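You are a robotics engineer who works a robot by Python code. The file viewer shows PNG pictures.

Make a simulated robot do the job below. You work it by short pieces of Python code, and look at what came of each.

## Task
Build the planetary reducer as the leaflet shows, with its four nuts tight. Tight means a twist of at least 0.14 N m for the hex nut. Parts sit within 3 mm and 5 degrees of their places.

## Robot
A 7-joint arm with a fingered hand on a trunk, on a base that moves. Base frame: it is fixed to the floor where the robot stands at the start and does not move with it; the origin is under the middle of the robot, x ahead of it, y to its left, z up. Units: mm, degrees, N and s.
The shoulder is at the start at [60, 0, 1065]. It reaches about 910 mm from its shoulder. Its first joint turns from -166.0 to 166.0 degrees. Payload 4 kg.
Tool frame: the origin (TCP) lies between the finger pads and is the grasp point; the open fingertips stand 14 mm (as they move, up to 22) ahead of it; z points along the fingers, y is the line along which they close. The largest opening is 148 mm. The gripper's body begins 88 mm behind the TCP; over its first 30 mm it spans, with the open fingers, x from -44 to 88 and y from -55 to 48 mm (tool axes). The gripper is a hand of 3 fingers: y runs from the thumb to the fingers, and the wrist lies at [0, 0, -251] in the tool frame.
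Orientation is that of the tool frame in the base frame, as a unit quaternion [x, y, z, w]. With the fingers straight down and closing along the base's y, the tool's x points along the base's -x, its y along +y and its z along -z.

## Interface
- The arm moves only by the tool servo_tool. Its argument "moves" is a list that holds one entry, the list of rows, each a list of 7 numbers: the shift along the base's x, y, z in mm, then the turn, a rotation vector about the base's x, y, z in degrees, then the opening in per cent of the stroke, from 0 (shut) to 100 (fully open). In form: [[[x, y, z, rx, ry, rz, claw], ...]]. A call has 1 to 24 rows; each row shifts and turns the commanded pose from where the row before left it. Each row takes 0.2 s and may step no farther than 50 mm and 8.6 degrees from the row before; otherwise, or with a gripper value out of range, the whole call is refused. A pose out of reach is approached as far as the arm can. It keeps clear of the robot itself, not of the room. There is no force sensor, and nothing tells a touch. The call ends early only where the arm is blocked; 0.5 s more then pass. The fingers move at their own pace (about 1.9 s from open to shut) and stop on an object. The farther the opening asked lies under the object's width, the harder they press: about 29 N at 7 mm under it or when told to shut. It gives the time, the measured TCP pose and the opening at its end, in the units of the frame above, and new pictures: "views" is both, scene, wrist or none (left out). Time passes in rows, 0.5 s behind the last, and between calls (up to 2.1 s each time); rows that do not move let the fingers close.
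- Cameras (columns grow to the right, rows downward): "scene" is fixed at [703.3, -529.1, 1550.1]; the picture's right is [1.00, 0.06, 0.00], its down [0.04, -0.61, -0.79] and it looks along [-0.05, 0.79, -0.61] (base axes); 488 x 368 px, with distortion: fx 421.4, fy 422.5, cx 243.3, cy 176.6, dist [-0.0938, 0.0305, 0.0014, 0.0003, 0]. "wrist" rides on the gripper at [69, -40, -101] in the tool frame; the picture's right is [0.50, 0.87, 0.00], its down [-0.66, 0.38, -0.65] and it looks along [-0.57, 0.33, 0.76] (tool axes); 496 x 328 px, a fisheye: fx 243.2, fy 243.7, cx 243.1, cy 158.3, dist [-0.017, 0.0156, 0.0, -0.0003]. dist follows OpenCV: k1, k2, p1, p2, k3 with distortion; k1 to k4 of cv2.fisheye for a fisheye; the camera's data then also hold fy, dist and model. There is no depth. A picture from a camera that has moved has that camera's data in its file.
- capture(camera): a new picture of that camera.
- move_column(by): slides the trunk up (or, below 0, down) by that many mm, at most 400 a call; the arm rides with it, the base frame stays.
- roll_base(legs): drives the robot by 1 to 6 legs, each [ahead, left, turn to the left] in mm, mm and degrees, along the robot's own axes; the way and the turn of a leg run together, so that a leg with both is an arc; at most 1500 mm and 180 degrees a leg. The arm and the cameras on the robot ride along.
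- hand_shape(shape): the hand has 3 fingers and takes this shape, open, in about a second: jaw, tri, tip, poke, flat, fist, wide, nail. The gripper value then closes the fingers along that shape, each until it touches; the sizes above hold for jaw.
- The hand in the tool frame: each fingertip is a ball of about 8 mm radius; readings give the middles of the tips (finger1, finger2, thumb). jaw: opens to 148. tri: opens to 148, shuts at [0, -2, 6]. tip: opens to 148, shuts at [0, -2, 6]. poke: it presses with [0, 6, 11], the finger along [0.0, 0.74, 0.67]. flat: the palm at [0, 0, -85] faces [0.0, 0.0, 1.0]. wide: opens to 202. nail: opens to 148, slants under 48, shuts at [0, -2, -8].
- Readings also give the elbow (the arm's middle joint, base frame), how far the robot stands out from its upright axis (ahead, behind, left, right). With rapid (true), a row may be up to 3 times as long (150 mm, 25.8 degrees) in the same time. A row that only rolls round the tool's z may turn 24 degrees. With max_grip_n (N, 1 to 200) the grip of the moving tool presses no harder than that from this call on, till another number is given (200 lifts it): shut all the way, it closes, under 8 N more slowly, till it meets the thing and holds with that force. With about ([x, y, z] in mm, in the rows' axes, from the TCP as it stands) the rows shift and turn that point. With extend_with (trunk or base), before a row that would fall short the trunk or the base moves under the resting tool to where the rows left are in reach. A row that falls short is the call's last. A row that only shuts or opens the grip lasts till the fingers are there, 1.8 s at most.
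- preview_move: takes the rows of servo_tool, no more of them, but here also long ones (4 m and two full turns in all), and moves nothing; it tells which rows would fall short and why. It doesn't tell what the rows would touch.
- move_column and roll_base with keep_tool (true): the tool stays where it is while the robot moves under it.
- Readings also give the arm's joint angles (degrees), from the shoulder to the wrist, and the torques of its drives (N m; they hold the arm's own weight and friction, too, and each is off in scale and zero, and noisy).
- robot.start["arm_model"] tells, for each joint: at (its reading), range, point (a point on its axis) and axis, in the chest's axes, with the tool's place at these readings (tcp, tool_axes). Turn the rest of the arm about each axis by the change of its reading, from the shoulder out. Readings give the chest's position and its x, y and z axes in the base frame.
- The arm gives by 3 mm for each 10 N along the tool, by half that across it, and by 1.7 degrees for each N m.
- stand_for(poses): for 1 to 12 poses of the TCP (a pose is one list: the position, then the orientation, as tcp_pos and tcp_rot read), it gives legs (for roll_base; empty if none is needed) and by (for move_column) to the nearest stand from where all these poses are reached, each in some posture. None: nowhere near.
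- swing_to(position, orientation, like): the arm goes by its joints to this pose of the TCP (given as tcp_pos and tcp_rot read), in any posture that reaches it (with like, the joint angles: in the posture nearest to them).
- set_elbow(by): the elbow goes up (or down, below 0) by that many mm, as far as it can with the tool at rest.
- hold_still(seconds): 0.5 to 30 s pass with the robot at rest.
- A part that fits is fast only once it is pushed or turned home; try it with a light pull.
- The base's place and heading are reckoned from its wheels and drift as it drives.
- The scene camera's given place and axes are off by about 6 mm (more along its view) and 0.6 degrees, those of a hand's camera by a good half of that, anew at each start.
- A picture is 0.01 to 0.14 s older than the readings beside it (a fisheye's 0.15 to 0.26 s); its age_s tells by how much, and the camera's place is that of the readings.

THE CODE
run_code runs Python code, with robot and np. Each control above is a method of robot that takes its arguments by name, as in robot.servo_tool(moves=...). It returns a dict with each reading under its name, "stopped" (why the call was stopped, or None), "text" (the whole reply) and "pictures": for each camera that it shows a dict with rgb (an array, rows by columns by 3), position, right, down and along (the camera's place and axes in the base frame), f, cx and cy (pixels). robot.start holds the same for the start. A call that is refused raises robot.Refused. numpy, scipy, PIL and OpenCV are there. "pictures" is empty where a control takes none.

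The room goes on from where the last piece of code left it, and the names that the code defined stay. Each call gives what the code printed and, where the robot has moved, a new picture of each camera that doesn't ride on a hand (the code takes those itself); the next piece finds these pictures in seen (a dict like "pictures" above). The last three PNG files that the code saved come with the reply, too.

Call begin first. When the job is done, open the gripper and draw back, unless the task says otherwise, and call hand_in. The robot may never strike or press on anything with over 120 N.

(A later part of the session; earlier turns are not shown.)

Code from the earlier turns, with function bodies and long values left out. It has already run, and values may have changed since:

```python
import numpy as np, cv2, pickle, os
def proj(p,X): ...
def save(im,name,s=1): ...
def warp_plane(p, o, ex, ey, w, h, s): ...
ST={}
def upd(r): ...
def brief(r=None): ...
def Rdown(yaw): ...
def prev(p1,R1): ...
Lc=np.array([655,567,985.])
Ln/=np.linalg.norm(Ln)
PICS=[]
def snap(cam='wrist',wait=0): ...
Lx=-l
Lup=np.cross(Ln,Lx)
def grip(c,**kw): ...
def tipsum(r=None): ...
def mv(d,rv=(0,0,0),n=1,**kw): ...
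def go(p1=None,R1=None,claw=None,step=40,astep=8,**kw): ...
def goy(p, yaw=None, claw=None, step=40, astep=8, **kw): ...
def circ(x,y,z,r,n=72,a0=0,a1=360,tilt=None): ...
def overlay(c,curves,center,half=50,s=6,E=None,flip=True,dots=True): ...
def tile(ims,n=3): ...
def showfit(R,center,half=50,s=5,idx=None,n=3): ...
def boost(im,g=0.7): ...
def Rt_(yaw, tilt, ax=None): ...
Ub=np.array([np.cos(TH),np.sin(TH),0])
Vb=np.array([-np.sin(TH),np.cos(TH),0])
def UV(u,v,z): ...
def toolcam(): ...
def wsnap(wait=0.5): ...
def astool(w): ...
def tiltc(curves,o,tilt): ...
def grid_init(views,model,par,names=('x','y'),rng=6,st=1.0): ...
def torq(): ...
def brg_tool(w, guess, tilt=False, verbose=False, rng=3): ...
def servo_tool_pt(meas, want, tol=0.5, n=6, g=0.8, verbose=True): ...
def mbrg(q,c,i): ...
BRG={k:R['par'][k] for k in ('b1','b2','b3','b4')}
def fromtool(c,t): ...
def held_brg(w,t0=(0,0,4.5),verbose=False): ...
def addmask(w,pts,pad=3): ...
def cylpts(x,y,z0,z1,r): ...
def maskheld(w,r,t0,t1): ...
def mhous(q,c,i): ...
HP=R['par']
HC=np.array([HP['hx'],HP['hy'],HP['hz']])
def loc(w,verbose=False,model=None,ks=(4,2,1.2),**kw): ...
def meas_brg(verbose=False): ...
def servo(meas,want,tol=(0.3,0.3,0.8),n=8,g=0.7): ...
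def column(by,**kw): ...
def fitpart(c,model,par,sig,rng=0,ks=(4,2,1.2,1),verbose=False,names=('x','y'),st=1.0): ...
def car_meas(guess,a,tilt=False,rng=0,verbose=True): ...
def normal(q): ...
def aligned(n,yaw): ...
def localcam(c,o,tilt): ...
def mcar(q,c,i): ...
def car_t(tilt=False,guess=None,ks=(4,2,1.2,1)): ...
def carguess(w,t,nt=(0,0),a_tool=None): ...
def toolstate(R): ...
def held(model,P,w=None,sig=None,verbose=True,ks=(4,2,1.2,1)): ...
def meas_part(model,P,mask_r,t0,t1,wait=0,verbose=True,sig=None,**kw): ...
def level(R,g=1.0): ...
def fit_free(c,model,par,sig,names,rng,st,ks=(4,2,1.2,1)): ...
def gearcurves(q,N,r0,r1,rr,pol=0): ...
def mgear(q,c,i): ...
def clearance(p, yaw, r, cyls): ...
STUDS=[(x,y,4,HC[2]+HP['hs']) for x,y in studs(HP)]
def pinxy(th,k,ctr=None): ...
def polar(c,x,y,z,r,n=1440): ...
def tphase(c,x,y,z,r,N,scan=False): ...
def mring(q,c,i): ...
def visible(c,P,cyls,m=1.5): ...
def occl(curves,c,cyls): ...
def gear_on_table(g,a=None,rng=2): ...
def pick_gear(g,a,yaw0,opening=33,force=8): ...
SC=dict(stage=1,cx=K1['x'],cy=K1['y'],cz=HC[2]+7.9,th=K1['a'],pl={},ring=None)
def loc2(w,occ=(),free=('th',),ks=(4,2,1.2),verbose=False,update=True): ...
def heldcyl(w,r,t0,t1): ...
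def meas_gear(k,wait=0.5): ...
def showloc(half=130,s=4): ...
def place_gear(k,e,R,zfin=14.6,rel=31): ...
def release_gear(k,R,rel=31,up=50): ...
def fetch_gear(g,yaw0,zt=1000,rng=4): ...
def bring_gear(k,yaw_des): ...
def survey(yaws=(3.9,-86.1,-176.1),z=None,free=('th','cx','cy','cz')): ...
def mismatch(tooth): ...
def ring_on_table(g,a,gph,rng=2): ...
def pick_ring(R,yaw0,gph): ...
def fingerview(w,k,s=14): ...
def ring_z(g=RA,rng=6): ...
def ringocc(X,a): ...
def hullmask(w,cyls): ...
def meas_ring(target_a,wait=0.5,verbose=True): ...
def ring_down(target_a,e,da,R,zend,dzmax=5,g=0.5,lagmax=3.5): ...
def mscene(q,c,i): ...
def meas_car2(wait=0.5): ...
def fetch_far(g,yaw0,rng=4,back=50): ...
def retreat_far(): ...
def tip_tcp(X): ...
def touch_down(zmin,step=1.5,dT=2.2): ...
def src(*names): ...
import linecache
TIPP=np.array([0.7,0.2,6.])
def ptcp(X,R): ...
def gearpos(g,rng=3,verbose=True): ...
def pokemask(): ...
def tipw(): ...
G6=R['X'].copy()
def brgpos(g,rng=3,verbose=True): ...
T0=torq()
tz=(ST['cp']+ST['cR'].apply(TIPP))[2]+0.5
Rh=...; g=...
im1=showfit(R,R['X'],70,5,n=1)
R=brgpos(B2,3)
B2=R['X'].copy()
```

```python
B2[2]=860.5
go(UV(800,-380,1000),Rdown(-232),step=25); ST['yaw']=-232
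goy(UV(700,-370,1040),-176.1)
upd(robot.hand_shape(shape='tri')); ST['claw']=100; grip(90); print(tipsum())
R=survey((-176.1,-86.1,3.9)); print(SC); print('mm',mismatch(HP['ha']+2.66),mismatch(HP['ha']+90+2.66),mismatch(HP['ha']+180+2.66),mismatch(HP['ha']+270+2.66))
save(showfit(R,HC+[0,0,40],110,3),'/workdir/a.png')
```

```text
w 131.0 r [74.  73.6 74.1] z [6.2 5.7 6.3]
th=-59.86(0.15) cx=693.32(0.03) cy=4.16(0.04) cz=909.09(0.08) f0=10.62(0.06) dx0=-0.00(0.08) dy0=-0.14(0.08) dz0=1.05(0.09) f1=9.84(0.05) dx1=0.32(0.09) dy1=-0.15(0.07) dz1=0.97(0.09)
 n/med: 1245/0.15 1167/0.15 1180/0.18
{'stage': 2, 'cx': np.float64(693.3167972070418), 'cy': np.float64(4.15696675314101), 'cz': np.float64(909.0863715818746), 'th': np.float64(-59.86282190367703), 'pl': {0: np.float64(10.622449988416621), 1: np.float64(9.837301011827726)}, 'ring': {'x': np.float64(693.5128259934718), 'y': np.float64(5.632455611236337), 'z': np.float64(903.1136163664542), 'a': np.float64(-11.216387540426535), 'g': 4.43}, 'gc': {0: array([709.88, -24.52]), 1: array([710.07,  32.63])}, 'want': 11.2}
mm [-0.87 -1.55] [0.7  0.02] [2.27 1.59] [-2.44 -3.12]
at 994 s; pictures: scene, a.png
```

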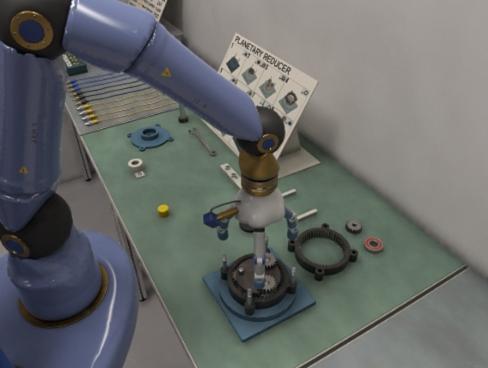

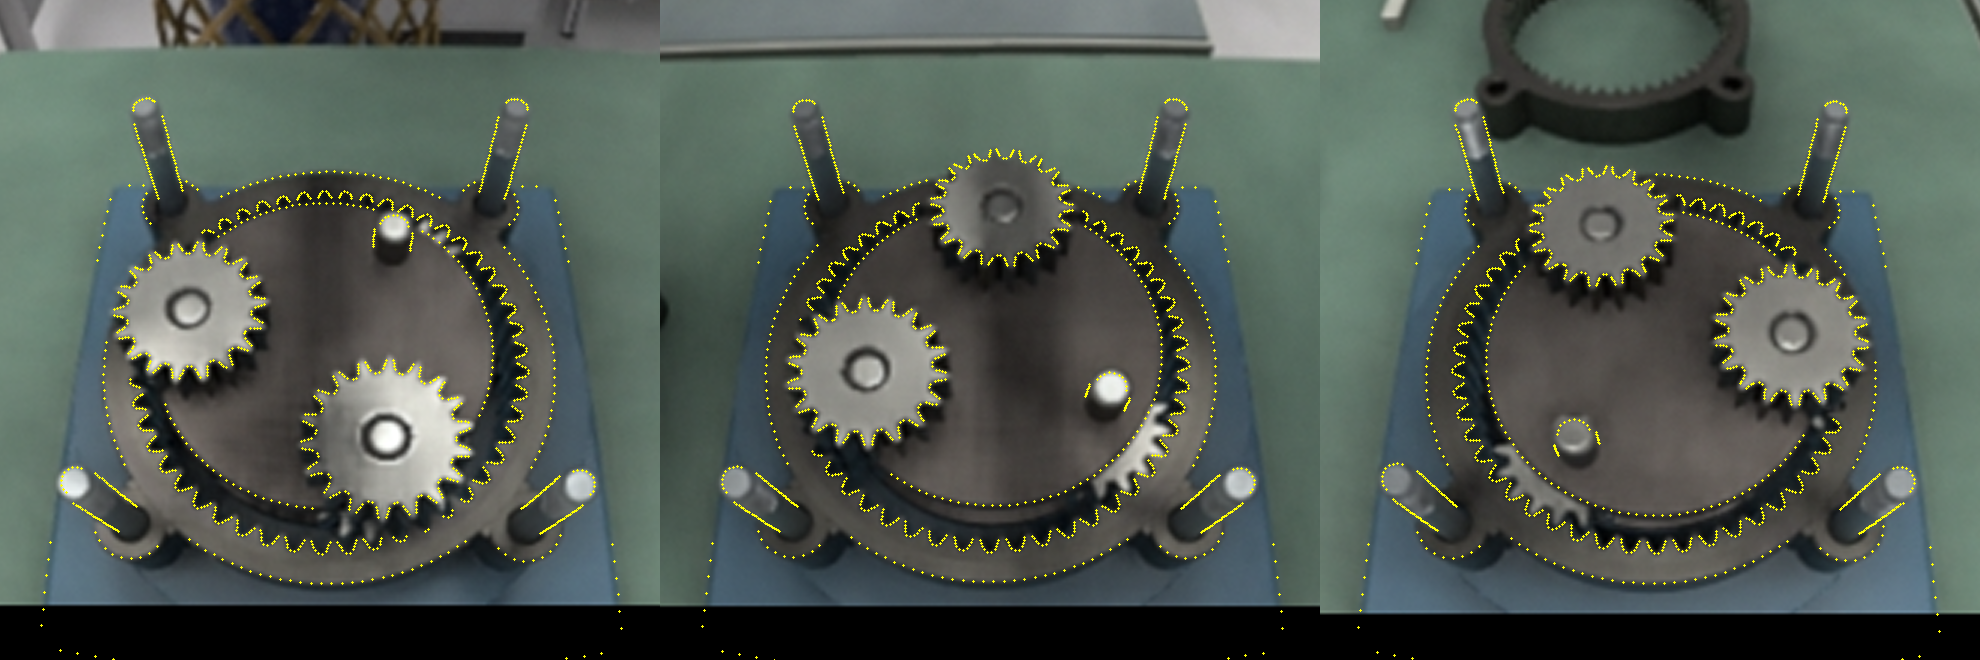

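```python
for z in (894,866):
    t=prev([G6[0]+3,G6[1]+1,z],Rdown(-30)); print(t.split('\n')[0]); assert t.startswith('every row')
R=fetch_far(G6,-30)
R=pick_gear(R['X'],R['par']['a'],-30); brief()
assert abs(R['t'][2]-4)<1.5 and R['q'][1]<0.25
retreat_far()
SC['pl'][1]=10.6
for y in (-70,-60,-50,-40,-30,-20,-10,0,10,20,30,40):
    pin=pinxy(SC['th'],2,np.array([SC['cx'],SC['cy']])); oth=[tuple(pinxy(SC['th'],j))+(20,SC['cz']+14) for j in (0,1)]
    print(y,[round(clearance(np.r_[pin,SC['cz']+18],y,r,STUDS+oth),1) for r in (25,31)],end='; ')
```

```text
every row is in reach
every row is in reach
t 998.9 p [913.1, 205.8, 895.2] q [0.256, 0.967, -0.002, 0.001] w 54.1 J [60.4, 66.1, 14.0, 43.5, -13.7, 71.7, -28.1] stop None
  gear [914.36 204.76 862.35] a 10.4 tool [-2.82 -0.25 32.13] (206, 0.1) [-20.75  -6.06]
  gear [914.32 204.8  862.35] a 10.4 tool [-2.77 -0.24 32.13] (206, 0.11) [-20.26  -6.31]
  gear [913.68 204.58 861.76] a 10.5 tool [-1.26  0.51 23.2 ] (202, 0.11) [-20.69  -6.23]
  gear [913.67 205.08 861.8 ] a 10.5 tool [1.54 1.2  9.18] (199, 0.1) [-20.83  -6.1 ]
  gear [913.37 204.82 862.4 ] a 10.4 tool [0.26 0.04 4.28] (186, 0.08) [-20.67  -6.23]
  gear [912.8  204.11 861.34] a 10.5 tool [-0.61  0.53  4.09] (185, 0.1) [-20.49  -6.16]
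  gear [914.93 204.77 862.37] a 10.4 tool [-1.07 -0.84  2.91] (177, 0.11) [-19.15  -5.45]
  gear [914.64 204.5  862.47] a 10.1 tool [-0.32 -0.69  2.95] (101, 0.14) [-20.9  -6.4]
w 41.8 r [25.5 23.8 26. ] z [4.1 3.8 4.7]
held [ 0.12 -0.63  2.94] n [-0.23 -0.14] a 139.2 (105, 0.11) w 41.3 r [26.  23.8 25.8] z [4.8 3.8 5.1] [-21.17  -6.6 ]
t 1010.4 p [914.3, 204.7, 873.1] q [0.257, 0.967, -0.002, 0.001] w 41.3 J [60.4, 68.2, 13.5, 43.1, -13.7, 69.8, -28.3] stop None
-70 [np.float64(-0.3), np.float64(-4.7)]; -60 [np.float64(-1.3), np.float64(-6.2)]; -50 [np.float64(-0.8), np.float64(-5.4)]; -40 [np.float64(1.1), np.float64(-2.8)]; -30 [np.float64(4.3), np.float64(1.3)]; -20 [np.float64(1.5), np.float64(-0.1)]; -10 [np.float64(-4.4), np.float64(-4.5)]; 0 [np.float64(-10.5), np.float64(-10.5)]; 10 [np.float64(-10.5), np.float64(-10.5)]; 20 [np.float64(-5.5), np.float64(-5.6)]; 30 [np.float64(0.5), np.float64(0.5)]; 40 [np.float64(2.1), np.float64(-1.6)];
at 1013 s; pictures: scene
```

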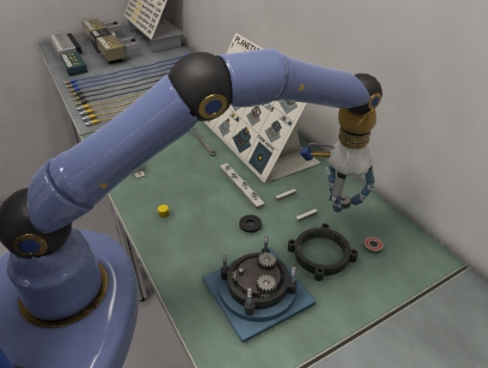

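```python
e,R=bring_gear(2,-30); save(showloc(130,4),'/workdir/a.png')
```

```text
yaw -30.173224275430442 clear [np.float64(4.4), np.float64(1.4)]
t1017.5 gear-pin [-1.02 -2.35 61.17] tilt 0.5 -0.9 phase 10.4 th -60.3 tz 3.1 (83, 0.2) (402, 0.15) T [-8.64 -5.34] lagz 0.6
at 1017 s; pictures: scene, a.png
```

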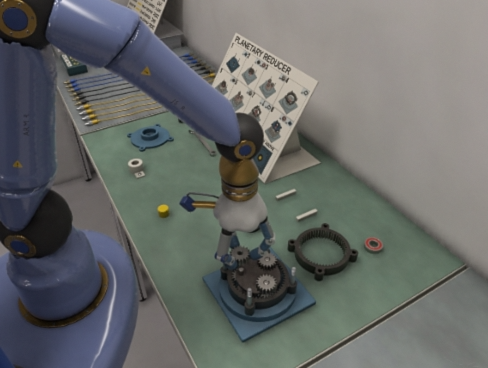

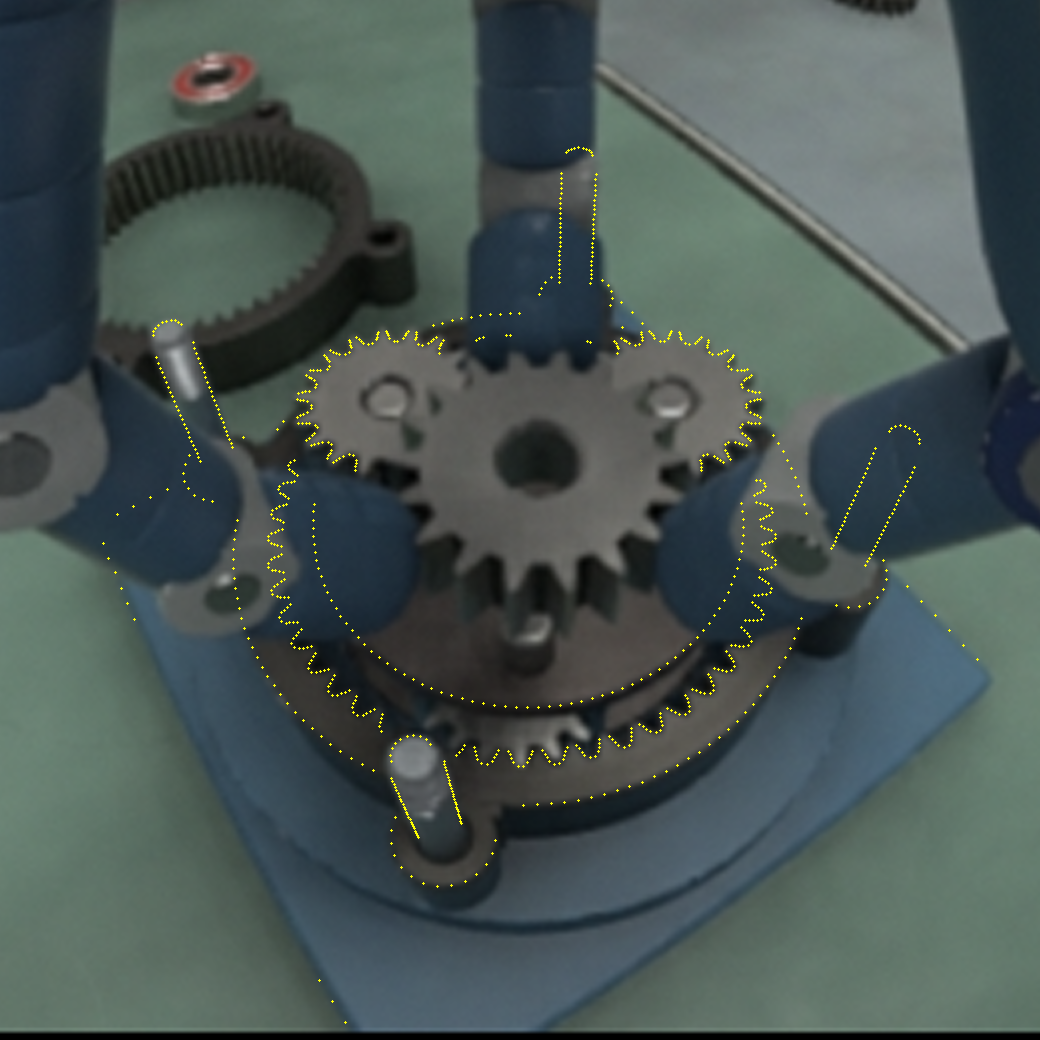

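```python
e,R=place_gear(2,e,R,zfin=15.3); im1=showloc(130,3.5)
if e[2]<17.5:
    release_gear(2,R,rel=29)
    R=survey((3.9,-86.1,-176.1)); print(SC); print('mm',mismatch(HP['ha']+2.66))
    save(showfit(R,HC+[0,0,40],110,3),'/workdir/a.png')
else: save(im1,'/workdir/a.png')
```

```text
t1019.1 gear-pin [ 0.3   0.03 29.42] tilt 0.4 -1.1 phase 10.4 th -60.2 tz 2.7 (99, 0.11) (433, 0.19) T [-9.27 -4.71] lagz 1.9
t1020.5 gear-pin [ 0.05 -0.1  25.5 ] tilt 0.6 -1.1 phase 10.5 th -60.4 tz 2.7 (101, 0.11) (412, 0.18) T [-9.24 -4.64] lagz 1.6
t1021.8 gear-pin [-0.3  -0.15 21.28] tilt 0.5 0.2 phase 9.6 th -60.7 tz 2.6 (96, 0.12) (409, 0.16) T [-9.48 -4.69] lagz 1.1
t1023.1 gear-pin [-0.08  0.52 17.25] tilt 0.2 0.2 phase 10.0 th -60.5 tz 2.8 (98, 0.11) (403, 0.17) T [-9.46 -4.64] lagz 0.3
t1024.1 gear-pin [-0.02  0.41 16.56] tilt 0.5 -0.1 phase 10.1 th -60.5 tz 2.9 (99, 0.09) (405, 0.19) T [-9.14 -4.6 ] lagz 2.0
t1025.3 gear-pin [-0.44  0.01 13.73] tilt 0.5 -0.5 phase 9.9 th -60.0 tz 2.8 (100, 0.13) (388, 0.18) T [-8.69 -3.41] lagz 1.3
th=-60.15(0.43) f0=10.69(0.19) dx0=-0.07(0.29) dy0=-0.17(0.16) dz0=0.22(0.34) f1=9.78(0.16) dx1=-0.20(0.29) dy1=-0.27(0.16) dz1=0.53(0.33) f2=9.29(0.10) dx2=-0.47(0.15) dy2=-0.10(0.25) dz2=0.38(0.30)
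 n/med: 667/0.14
{'stage': 2, 'cx': np.float64(693.3167972070418), 'cy': np.float64(4.15696675314101), 'cz': np.float64(909.0863715818746), 'th': np.float64(-60.14806159293538), 'pl': {0: np.float64(10.685282845242938), 1: np.float64(9.777612460109431), 2: np.float64(9.2850606019474)}, 'ring': {'x': np.float64(693.5128259934718), 'y': np.float64(5.632455611236337), 'z': np.float64(903.1136163664542), 'a': np.float64(-11.216387540426535), 'g': 4.43}, 'gc': {0: array([709.88, -24.52]), 1: array([710.07,  32.63])}, 'want': 11.2}
th=-60.22(0.39) cx=692.57(0.04) cy=4.23(0.05) cz=909.20(0.09) f0=10.50(0.06) dx0=0.18(0.20) dy0=-0.10(0.12) dz0=0.95(0.10) f1=9.75(0.05) dx1=0.15(0.20) dy1=-0.04(0.12) dz1=0.89(0.10) f2=9.33(0.05) dx2=-0.11(0.05) dy2=-0.03(0.23) dz2=0.90(0.10)
 n/med: 1260/0.15 1230/0.13 1291/0.14
{'stage': 2, 'cx': np.float64(692.5733505956703), 'cy': np.float64(4.233599022556756), 'cz': np.float64(909.1999966330827), 'th': np.float64(-60.220049502437675), 'pl': {0: np.float64(10.500098297703031), 1: np.float64(9.75181325000674), 2: np.float64(9.327983203884294)}, 'ring': {'x': np.float64(693.5128259934718), 'y': np.float64(5.632455611236337), 'z': np.float64(903.1136163664542), 'a': np.float64(-11.216387540426535), 'g': 4.43}, 'gc': {0: array([709.15, -24.5 ]), 1: array([709.33,  32.71]), 2: array([659.46,   4.33])}, 'want': 11.2}
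mm [-1.52 -0.88  1.09]
at 1038 s; pictures: scene, a.png
```

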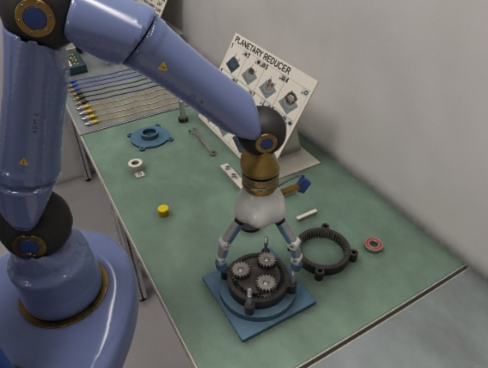

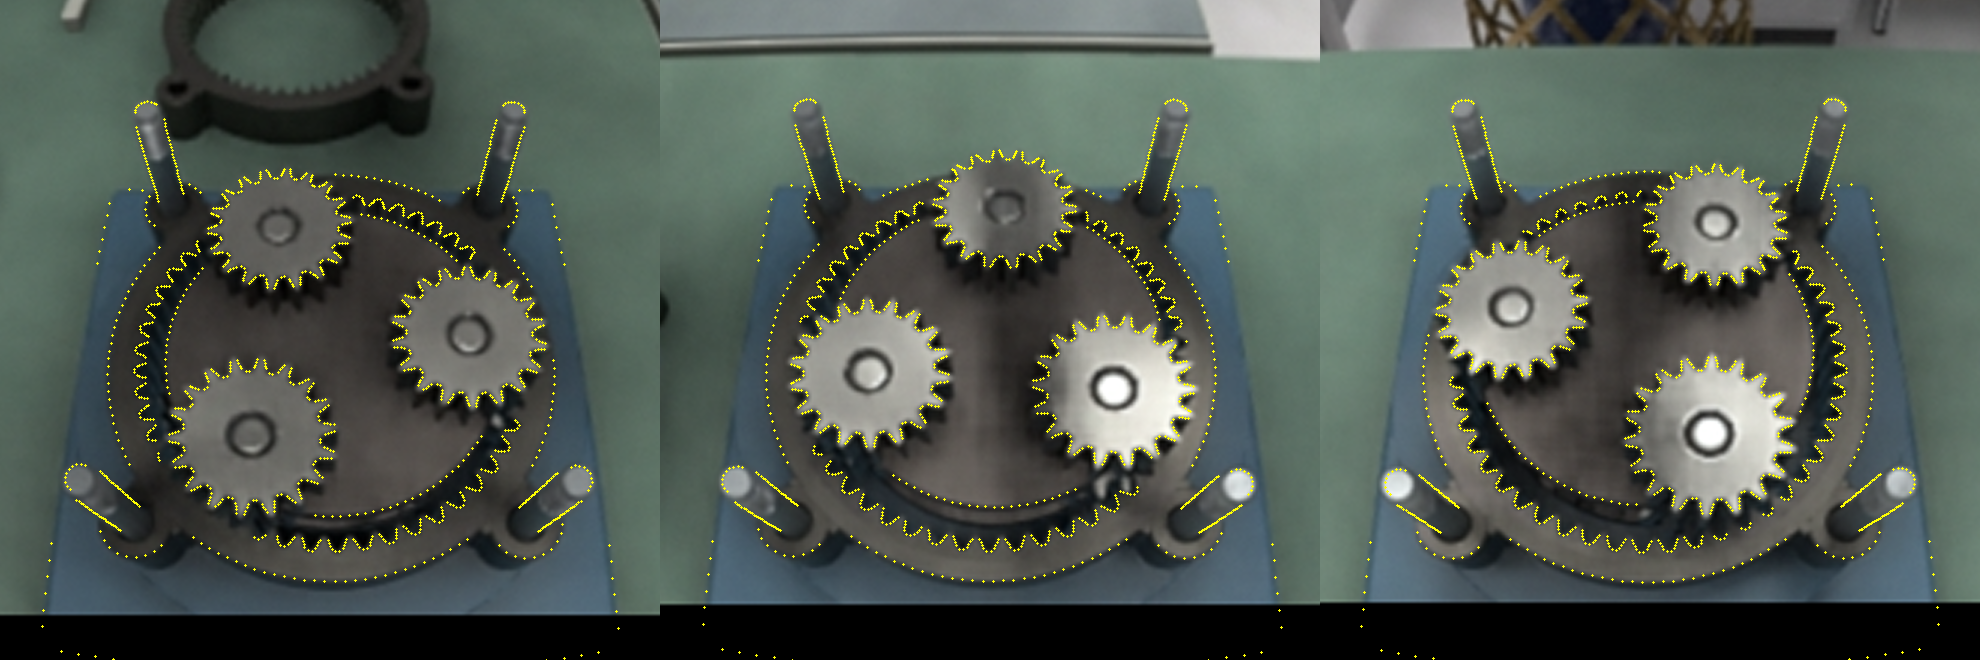

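```python
def dirv(a): return np.array([np.cos(np.radians(a)),np.sin(np.radians(a)),0])
def fartip(c,w): return fromtool(c,np.array(w['tips'][1]))
def meas_push(wait=0.5):
    w=wsnap(wait); c=loc2(w,free=('th','cx','cy')); t=fartip(c,w); d=t-HC; cc=np.array([SC['cx'],SC['cy']])
    print('tip r %.1f az %.1f z %.1f | to carrier centre %.1f | carrier off'%(np.hypot(d[0],d[1]),np.degrees(np.arctan2(d[1],d[0]))%360,d[2],np.linalg.norm(t[:2]-cc)),cc-HC[:2],'th %.1f'%SC['th'],np.round(list(SC['pl'].values()),1),c['nfit'],'lag',ST['p']-ST['cp'])
    return t
print(ST['r']['fingertips'])
az=242; yaw=az-30-360; rr=74
pc=HC+dirv(az)*(57-rr)
pl=[tuple(SC['gc'][k])+(20,SC['cz']+14) for k in range(3)]
print([round(clearance(np.r_[(pc-dirv(az)*d)[:2],HC[2]+35.2+6],yaw,rr,STUDS+pl),1) for d in (0,4,8)])
goy([pc[0],pc[1],ST['cp'][2]],yaw); goy([pc[0],pc[1],HC[2]+60],step=12)
t=meas_push(); save(showloc(130,4),'/workdir/a.png')
```

```text
[[64.3, 36.5, 6.4], [-64.4, 37.3, 5.9], [-0.2, -73.5, 5.8]]
[np.float64(6.6), np.float64(8.3), np.float64(9.8)]
tip r 59.4 az 241.0 z 55.1 | to carrier centre 57.3 | carrier off [-0.88 -1.92] th -60.3 [10.4  9.8  9.5] (1185, 0.15) lag [-0.96 -1.24  0.23]
at 1041 s; pictures: scene, a.png
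```

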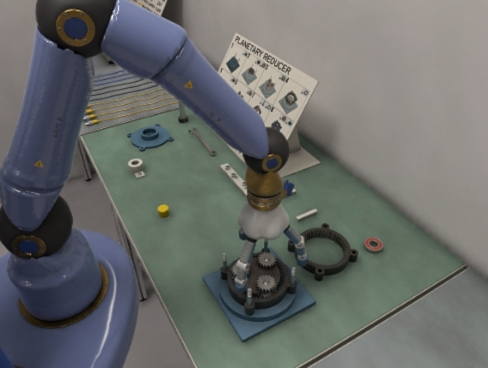

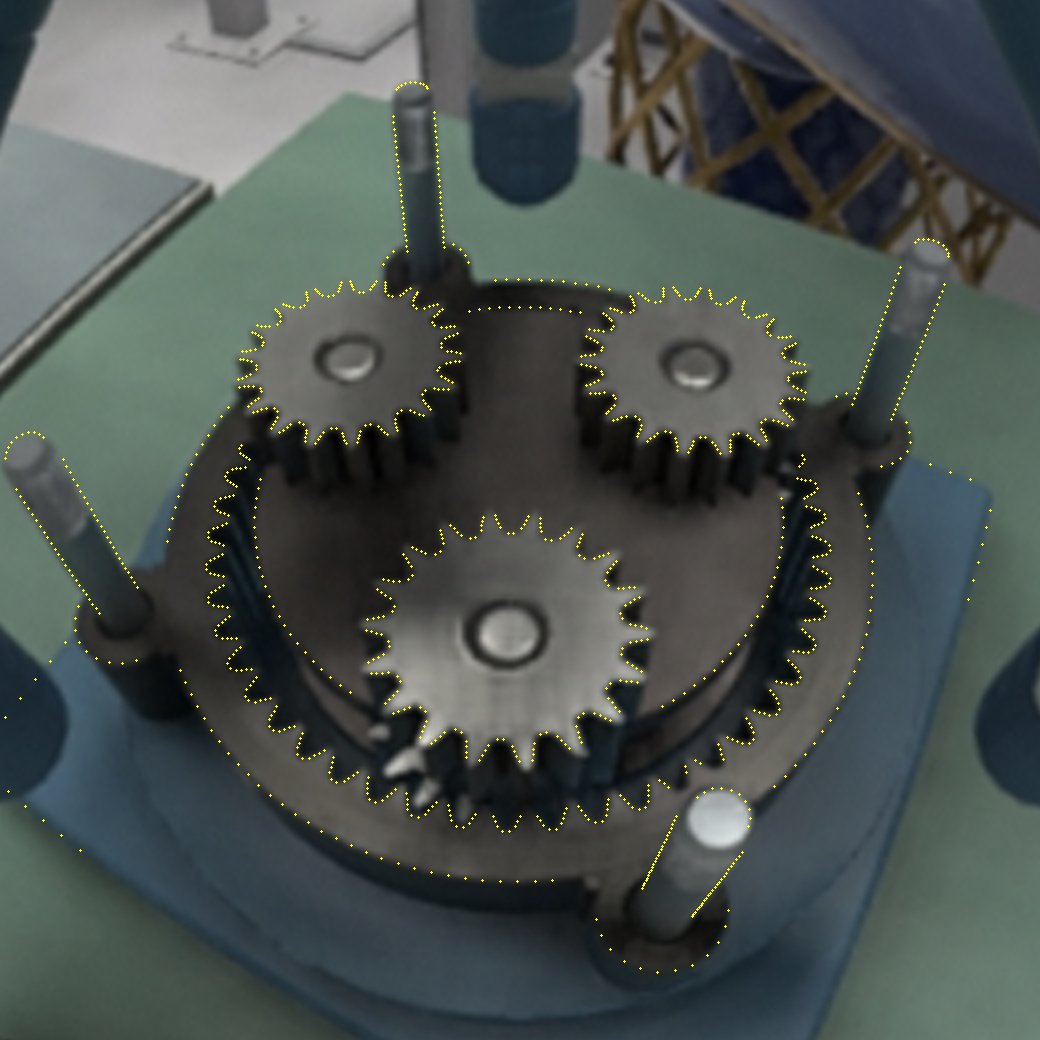

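```python
want=HC+dirv(242)*56+[0,0,38]
mv(want-t,n=4); t=meas_push()
want=HC+dirv(243)*55+[0,0,34.6]
mv((want-t)*[0.7,0.7,0.9],n=2); t=meas_push()
for i in range(10):
    off=np.array([SC['cx'],SC['cy']])-HC[:2]
    if off@dirv(245)[:2]<0.45: break
    mv(-dirv(245)*0.9+[0,0,0.4*(HC[2]+34.6-t[2])]); t=meas_push()
save(showloc(130,4),'/workdir/a.png')
```

```text
tip r 57.1 az 242.5 z 36.9 | to carrier centre 54.8 | carrier off [-0.95 -2.02] th -60.2 [10.4  9.7  9.6] (1134, 0.15) lag [-1.7  -2.42 -0.34]
tip r 55.7 az 242.9 z 35.7 | to carrier centre 53.5 | carrier off [-0.87 -2.01] th -60.2 [10.5  9.7  9.5] (1125, 0.17) lag [-1.96 -1.35  0.16]
tip r 54.8 az 242.4 z 35.6 | to carrier centre 52.5 | carrier off [-0.98 -2.07] th -60.2 [10.4  9.8  9.5] (1112, 0.15) lag [-1.64 -2.57  0.81]
tip r 53.4 az 242.8 z 35.3 | to carrier centre 51.2 | carrier off [-0.89 -2.01] th -60.3 [10.4  9.8  9.4] (1122, 0.16) lag [-2.22 -1.98  0.5 ]
tip r 52.1 az 242.0 z 35.0 | to carrier centre 49.9 | carrier off [-0.87 -2.03] th -60.3 [10.5  9.8  9.4] (1108, 0.16) lag [-2.1 -0.6  0.6]
tip r 52.0 az 241.0 z 34.7 | to carrier centre 49.8 | carrier off [-0.86 -1.96] th -60.2 [10.4  9.7  9.4] (1119, 0.16) lag [-2.28 -1.91  0.54]
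tip r 50.8 az 241.8 z 32.7 | to carrier centre 48.7 | carrier off [-0.8  -1.94] th -60.2 [10.4  9.8  9.4] (1113, 0.16) lag [-1.26 -2.53 -0.63]
tip r 51.3 az 241.8 z 34.5 | to carrier centre 49.2 | carrier off [-0.82 -1.89] th -60.2 [10.4  9.8  9.5] (1105, 0.15) lag [-3.54 -2.04  0.22]
tip r 49.9 az 241.7 z 35.7 | to carrier centre 47.8 | carrier off [-0.75 -1.92] th -60.2 [10.4  9.8  9.5] (1117, 0.15) lag [-2.62 -1.86  0.89]
tip r 49.1 az 242.2 z 36.5 | to carrier centre 47.2 | carrier off [-0.66 -1.79] th -60.3 [10.5  9.8  9.5] (1113, 0.15) lag [-1.6  -2.28  1.01]
tip r 48.5 az 240.9 z 35.7 | to carrier centre 46.5 | carrier off [-0.67 -1.85] th -60.3 [10.4  9.8  9.4] (1115, 0.16) lag [-1.28 -3.19  1.66]
tip r 46.1 az 243.5 z 34.9 | to carrier centre 44.7 | carrier off [-0.43 -1.43] th -59.9 [10.6 10.2  9.7] (1080, 0.15) lag [-2.06 -2.41  2.1 ]
at 1054 s; pictures: scene, a.png
```

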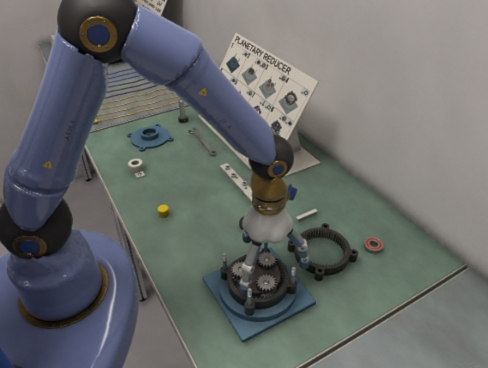

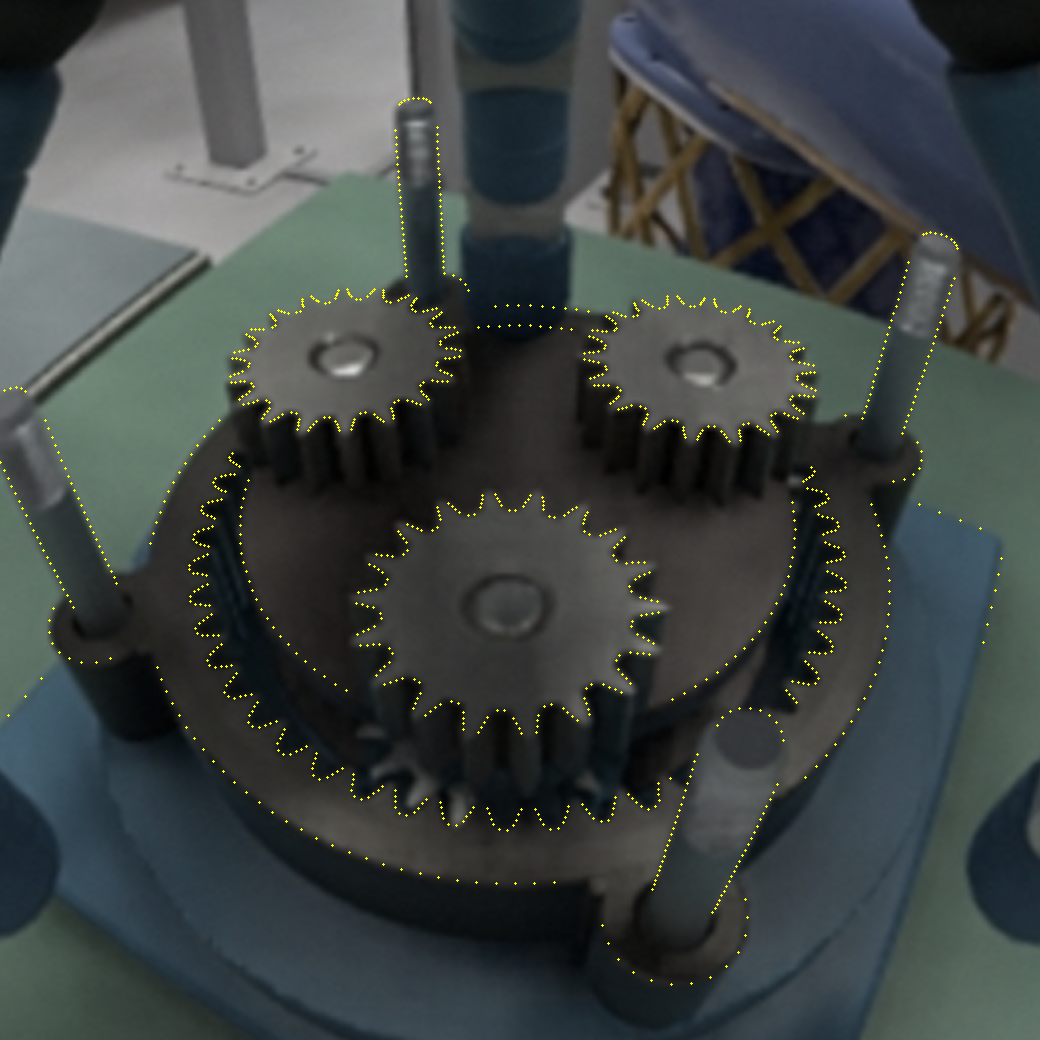

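```python
w=PICS[-1]; c=ST['locR']['cams'][0]; t=fartip(c,w)
def ballsil(c,X,r,n=40):
    d=X-np.array(c['position']); d/=np.linalg.norm(d); a=np.cross(d,[0,0,1]); a/=np.linalg.norm(a); b=np.cross(d,a); th=np.linspace(0,2*np.pi,n,endpoint=False)
    return (X+r*(np.cos(th)[:,None]*a+np.sin(th)[:,None]*b),None)
def ov(c,t): 
    cc=dict(c); cc['rgb']=boost(c['rgb'],0.6)
    return overlay(cc,[ballsil(c,t,8),circ(SC['cx'],SC['cy'],SC['cz'],43.7,200)],t,35,10)
im1=ov(c,t); print(w['tips'],torq())
mv(dirv(243)*9,n=3); t=meas_push(); c=ST['locR']['cams'][0]; print(PICS[-1]['tips'],torq())
save(np.hstack([im1,ov(c,t)]),'/workdir/a.png')
```

```text
[[64.3, 36.5, 6.4], [-63.8, 37.5, 6.6], [-0.2, -73.5, 5.8]] [ -0.18 -10.58   0.33  -5.07   0.33  -0.59   0.  ]
tip r 55.8 az 242.4 z 33.7 | to carrier centre 54.1 | carrier off [-0.65 -1.57] th -59.9 [10.8 10.1  9.7] (1104, 0.16) lag [-0.38 -4.09 -0.1 ]
[[64.3, 36.5, 6.4], [-64.9, 36.6, 5.7], [-0.2, -73.5, 5.8]] [  0.78 -11.48  -0.16  -4.31   0.09  -0.07  -0.03]
at 1056 s; pictures: scene, a.png
```

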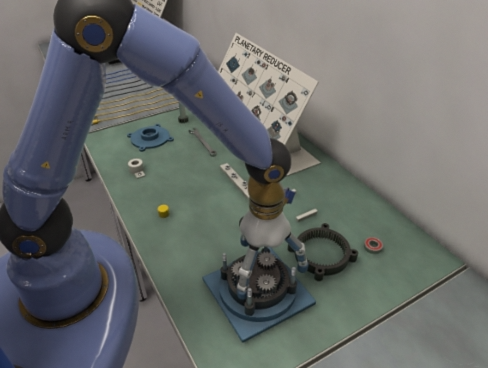

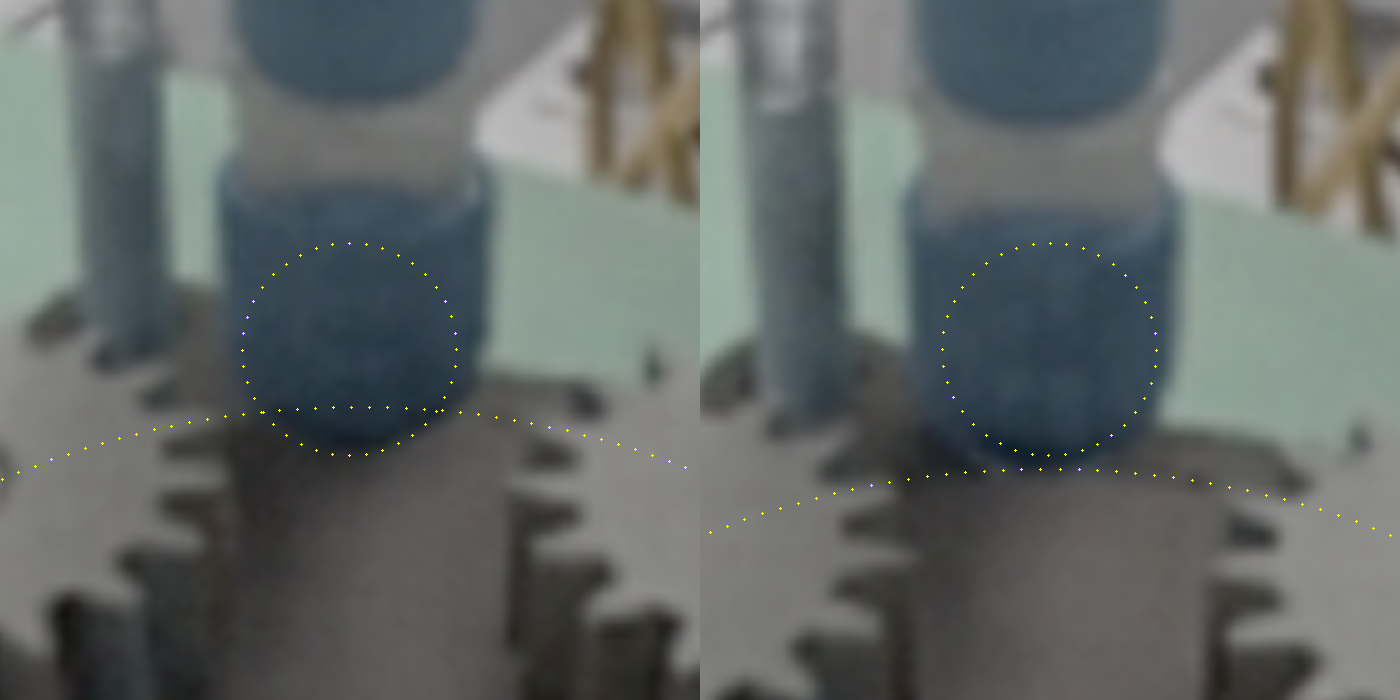

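```python
z0=ST['cp'][2]
mv([0,0,-1.8]); t=meas_push(); print(torq()[[1,3]])
for i in range(10):
    off=np.array([SC['cx'],SC['cy']])-HC[:2]
    if off@dirv(245)[:2]<0.5: break
    mv(-dirv(248)*(2.0 if i==0 else 1.0)); t=meas_push(); print('    ',torq()[[0,1,3,5]],ST['r']['fingertips'][1])
c=ST['locR']['cams'][0]
save(ov(c,t),'/workdir/a.png')
```

```text
tip r 55.8 az 242.3 z 32.5 | to carrier centre 54.0 | carrier off [-0.68 -1.62] th -59.9 [10.6 10.1  9.8] (1090, 0.15) lag [-0.98 -2.79  1.7 ]
[-10.9   -4.46]
tip r 51.3 az 243.4 z 32.5 | to carrier centre 49.6 | carrier off [-0.65 -1.57] th -59.9 [10.7 10.1  9.7] (1091, 0.15) lag [-0.42 -1.64  1.1 ]
     [  0.61 -10.94  -4.35  -0.22] [-63.5, 37.1, 6.0]
tip r 52.4 az 243.6 z 32.5 | to carrier centre 50.7 | carrier off [-0.64 -1.55] th -59.9 [10.6 10.1  9.8] (1089, 0.16) lag [-0.5  -1.17  1.6 ]
     [  0.03 -10.81  -4.67  -0.02] [-64.7, 38.5, 6.0]
tip r 51.5 az 242.8 z 32.0 | to carrier centre 49.9 | carrier off [-0.59 -1.53] th -60.0 [10.7 10.1  9.7] (1069, 0.17) lag [ 0.23 -2.3   1.6 ]
     [  0.02 -11.3   -4.67  -0.13] [-65.0, 36.8, 6.5]
tip r 51.7 az 242.9 z 32.4 | to carrier centre 50.3 | carrier off [-0.53 -1.39] th -60.0 [10.7 10.1  9.7] (1083, 0.16) lag [ 1.05 -1.52  2.1 ]
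     [ -0.14 -11.43  -5.32  -0.44] [-66.5, 38.0, 6.3]
tip r 49.9 az 243.4 z 32.1 | to carrier centre 49.3 | carrier off [-0.16 -0.58] th -60.0 [10.7 10.   9.5] (1070, 0.15) lag [-0.52 -1.15  1.2 ]
     [ -0.18 -10.84  -4.9   -0.42] [-64.7, 37.9, 6.2]
tip r 48.1 az 242.8 z 32.4 | to carrier centre 48.5 | carrier off [0.21 0.37] th -60.6 [10.   9.4  9.1] (1066, 0.16) lag [-1.4  -1.98  1.6 ]
     [ -0.37 -11.13  -4.91  -0.24] [-64.3, 37.1, 6.0]
at 1064 s; pictures: scene, a.png
```

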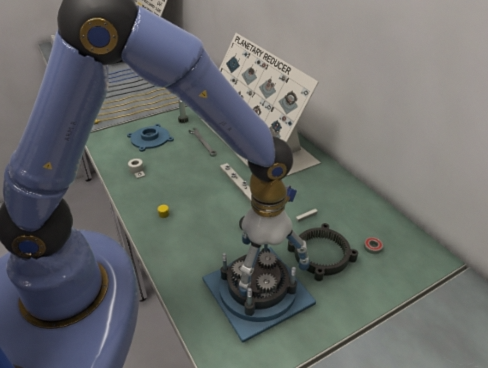

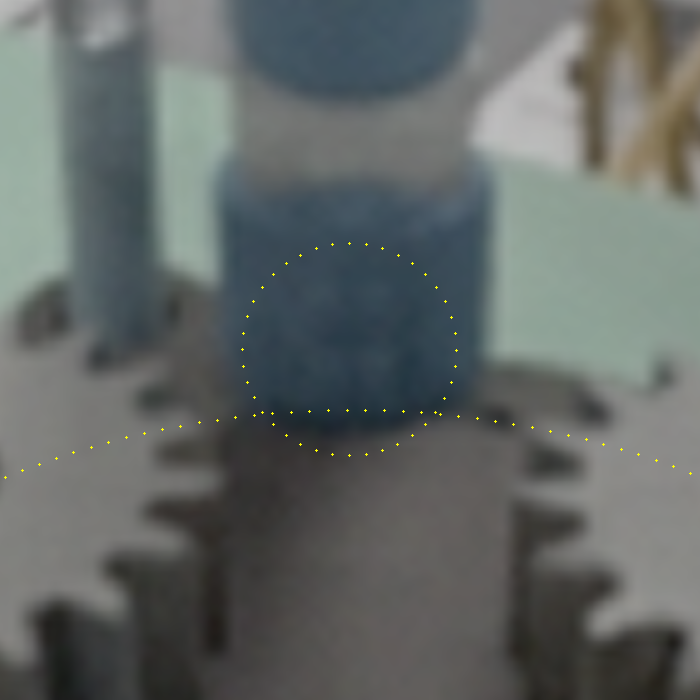

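```python
mv(dirv(243)*8+[0,0,1],n=3); mv([0,0,50],n=4)
R=survey((-176.1,-86.1,3.9)); print('off',SC['cx']-HC[0],SC['cy']-HC[1],'mm',mismatch(HP['ha']+2.66),{k:np.linalg.norm(v-HC[:2]).round(2) for k,v in SC['gc'].items()})
for k in ks_ if 'ks_' in globals() else []: pass
allc={k:''.join(v[2]) for k,v in linecache.cache.items() if k.startswith('code')}
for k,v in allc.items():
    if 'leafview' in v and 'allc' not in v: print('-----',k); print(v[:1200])
```

```text
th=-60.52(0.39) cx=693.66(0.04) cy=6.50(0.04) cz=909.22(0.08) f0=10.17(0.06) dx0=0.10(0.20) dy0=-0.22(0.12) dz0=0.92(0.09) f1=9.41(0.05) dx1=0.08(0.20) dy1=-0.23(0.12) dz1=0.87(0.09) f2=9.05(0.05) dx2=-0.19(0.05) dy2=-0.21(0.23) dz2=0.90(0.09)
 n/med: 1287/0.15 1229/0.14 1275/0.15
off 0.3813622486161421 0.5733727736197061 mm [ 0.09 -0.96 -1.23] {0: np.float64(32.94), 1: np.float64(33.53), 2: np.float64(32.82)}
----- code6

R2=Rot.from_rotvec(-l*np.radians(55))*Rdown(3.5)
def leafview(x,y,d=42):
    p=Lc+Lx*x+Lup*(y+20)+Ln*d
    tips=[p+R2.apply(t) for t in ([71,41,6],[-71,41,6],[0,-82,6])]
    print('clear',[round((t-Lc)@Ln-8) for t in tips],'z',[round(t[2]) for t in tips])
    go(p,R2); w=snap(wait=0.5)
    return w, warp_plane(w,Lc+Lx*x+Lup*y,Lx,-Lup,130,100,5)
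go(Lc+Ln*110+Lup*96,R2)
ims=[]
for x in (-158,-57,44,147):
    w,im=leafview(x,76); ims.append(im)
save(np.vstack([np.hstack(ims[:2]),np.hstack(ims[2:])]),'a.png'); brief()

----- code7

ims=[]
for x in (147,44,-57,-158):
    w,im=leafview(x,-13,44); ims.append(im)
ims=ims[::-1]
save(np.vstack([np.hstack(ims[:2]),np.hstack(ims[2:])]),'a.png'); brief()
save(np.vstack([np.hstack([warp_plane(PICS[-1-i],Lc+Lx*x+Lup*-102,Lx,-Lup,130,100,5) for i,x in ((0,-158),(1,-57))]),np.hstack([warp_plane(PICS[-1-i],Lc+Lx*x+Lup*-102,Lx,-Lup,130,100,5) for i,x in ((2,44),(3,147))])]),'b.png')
at 1075 s; pictures: scene
```

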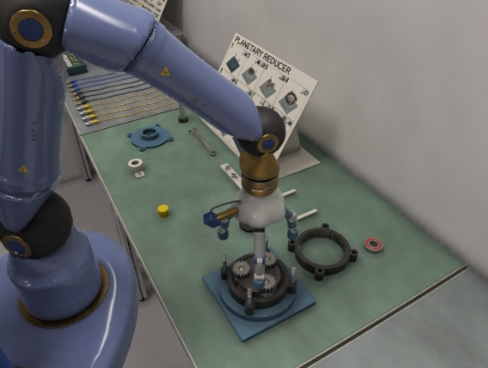

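```python
def bestview(X):
    best=None
    for p in PICS[:30]:
        if p['model']!='fisheye': continue
        d=X-np.array(p['position']); n=np.linalg.norm(d); ca=d@np.array(p['along'])/n
        uv=proj(p,X)
        if ca>0.6 and 40<uv[0]<456 and 50<uv[1]<270:
            sc_=n/max(0.2,-(d/n)@Ln)
            if best is None or sc_<best[0]: best=(sc_,p)
    return best[1]
ims=[]
for x,y in ((-57,-13),(44,-13),(147,-13),(-158,-102),(-57,-102),(147,76)):
    X=Lc+Lx*x+Lup*y; p=bestview(X); ims.append(warp_plane(p,X,Lx,-Lup,110,95,6))
save(tile(ims,3),'/workdir/a.png')
```

```text
at 1075 s; pictures: a.png
```

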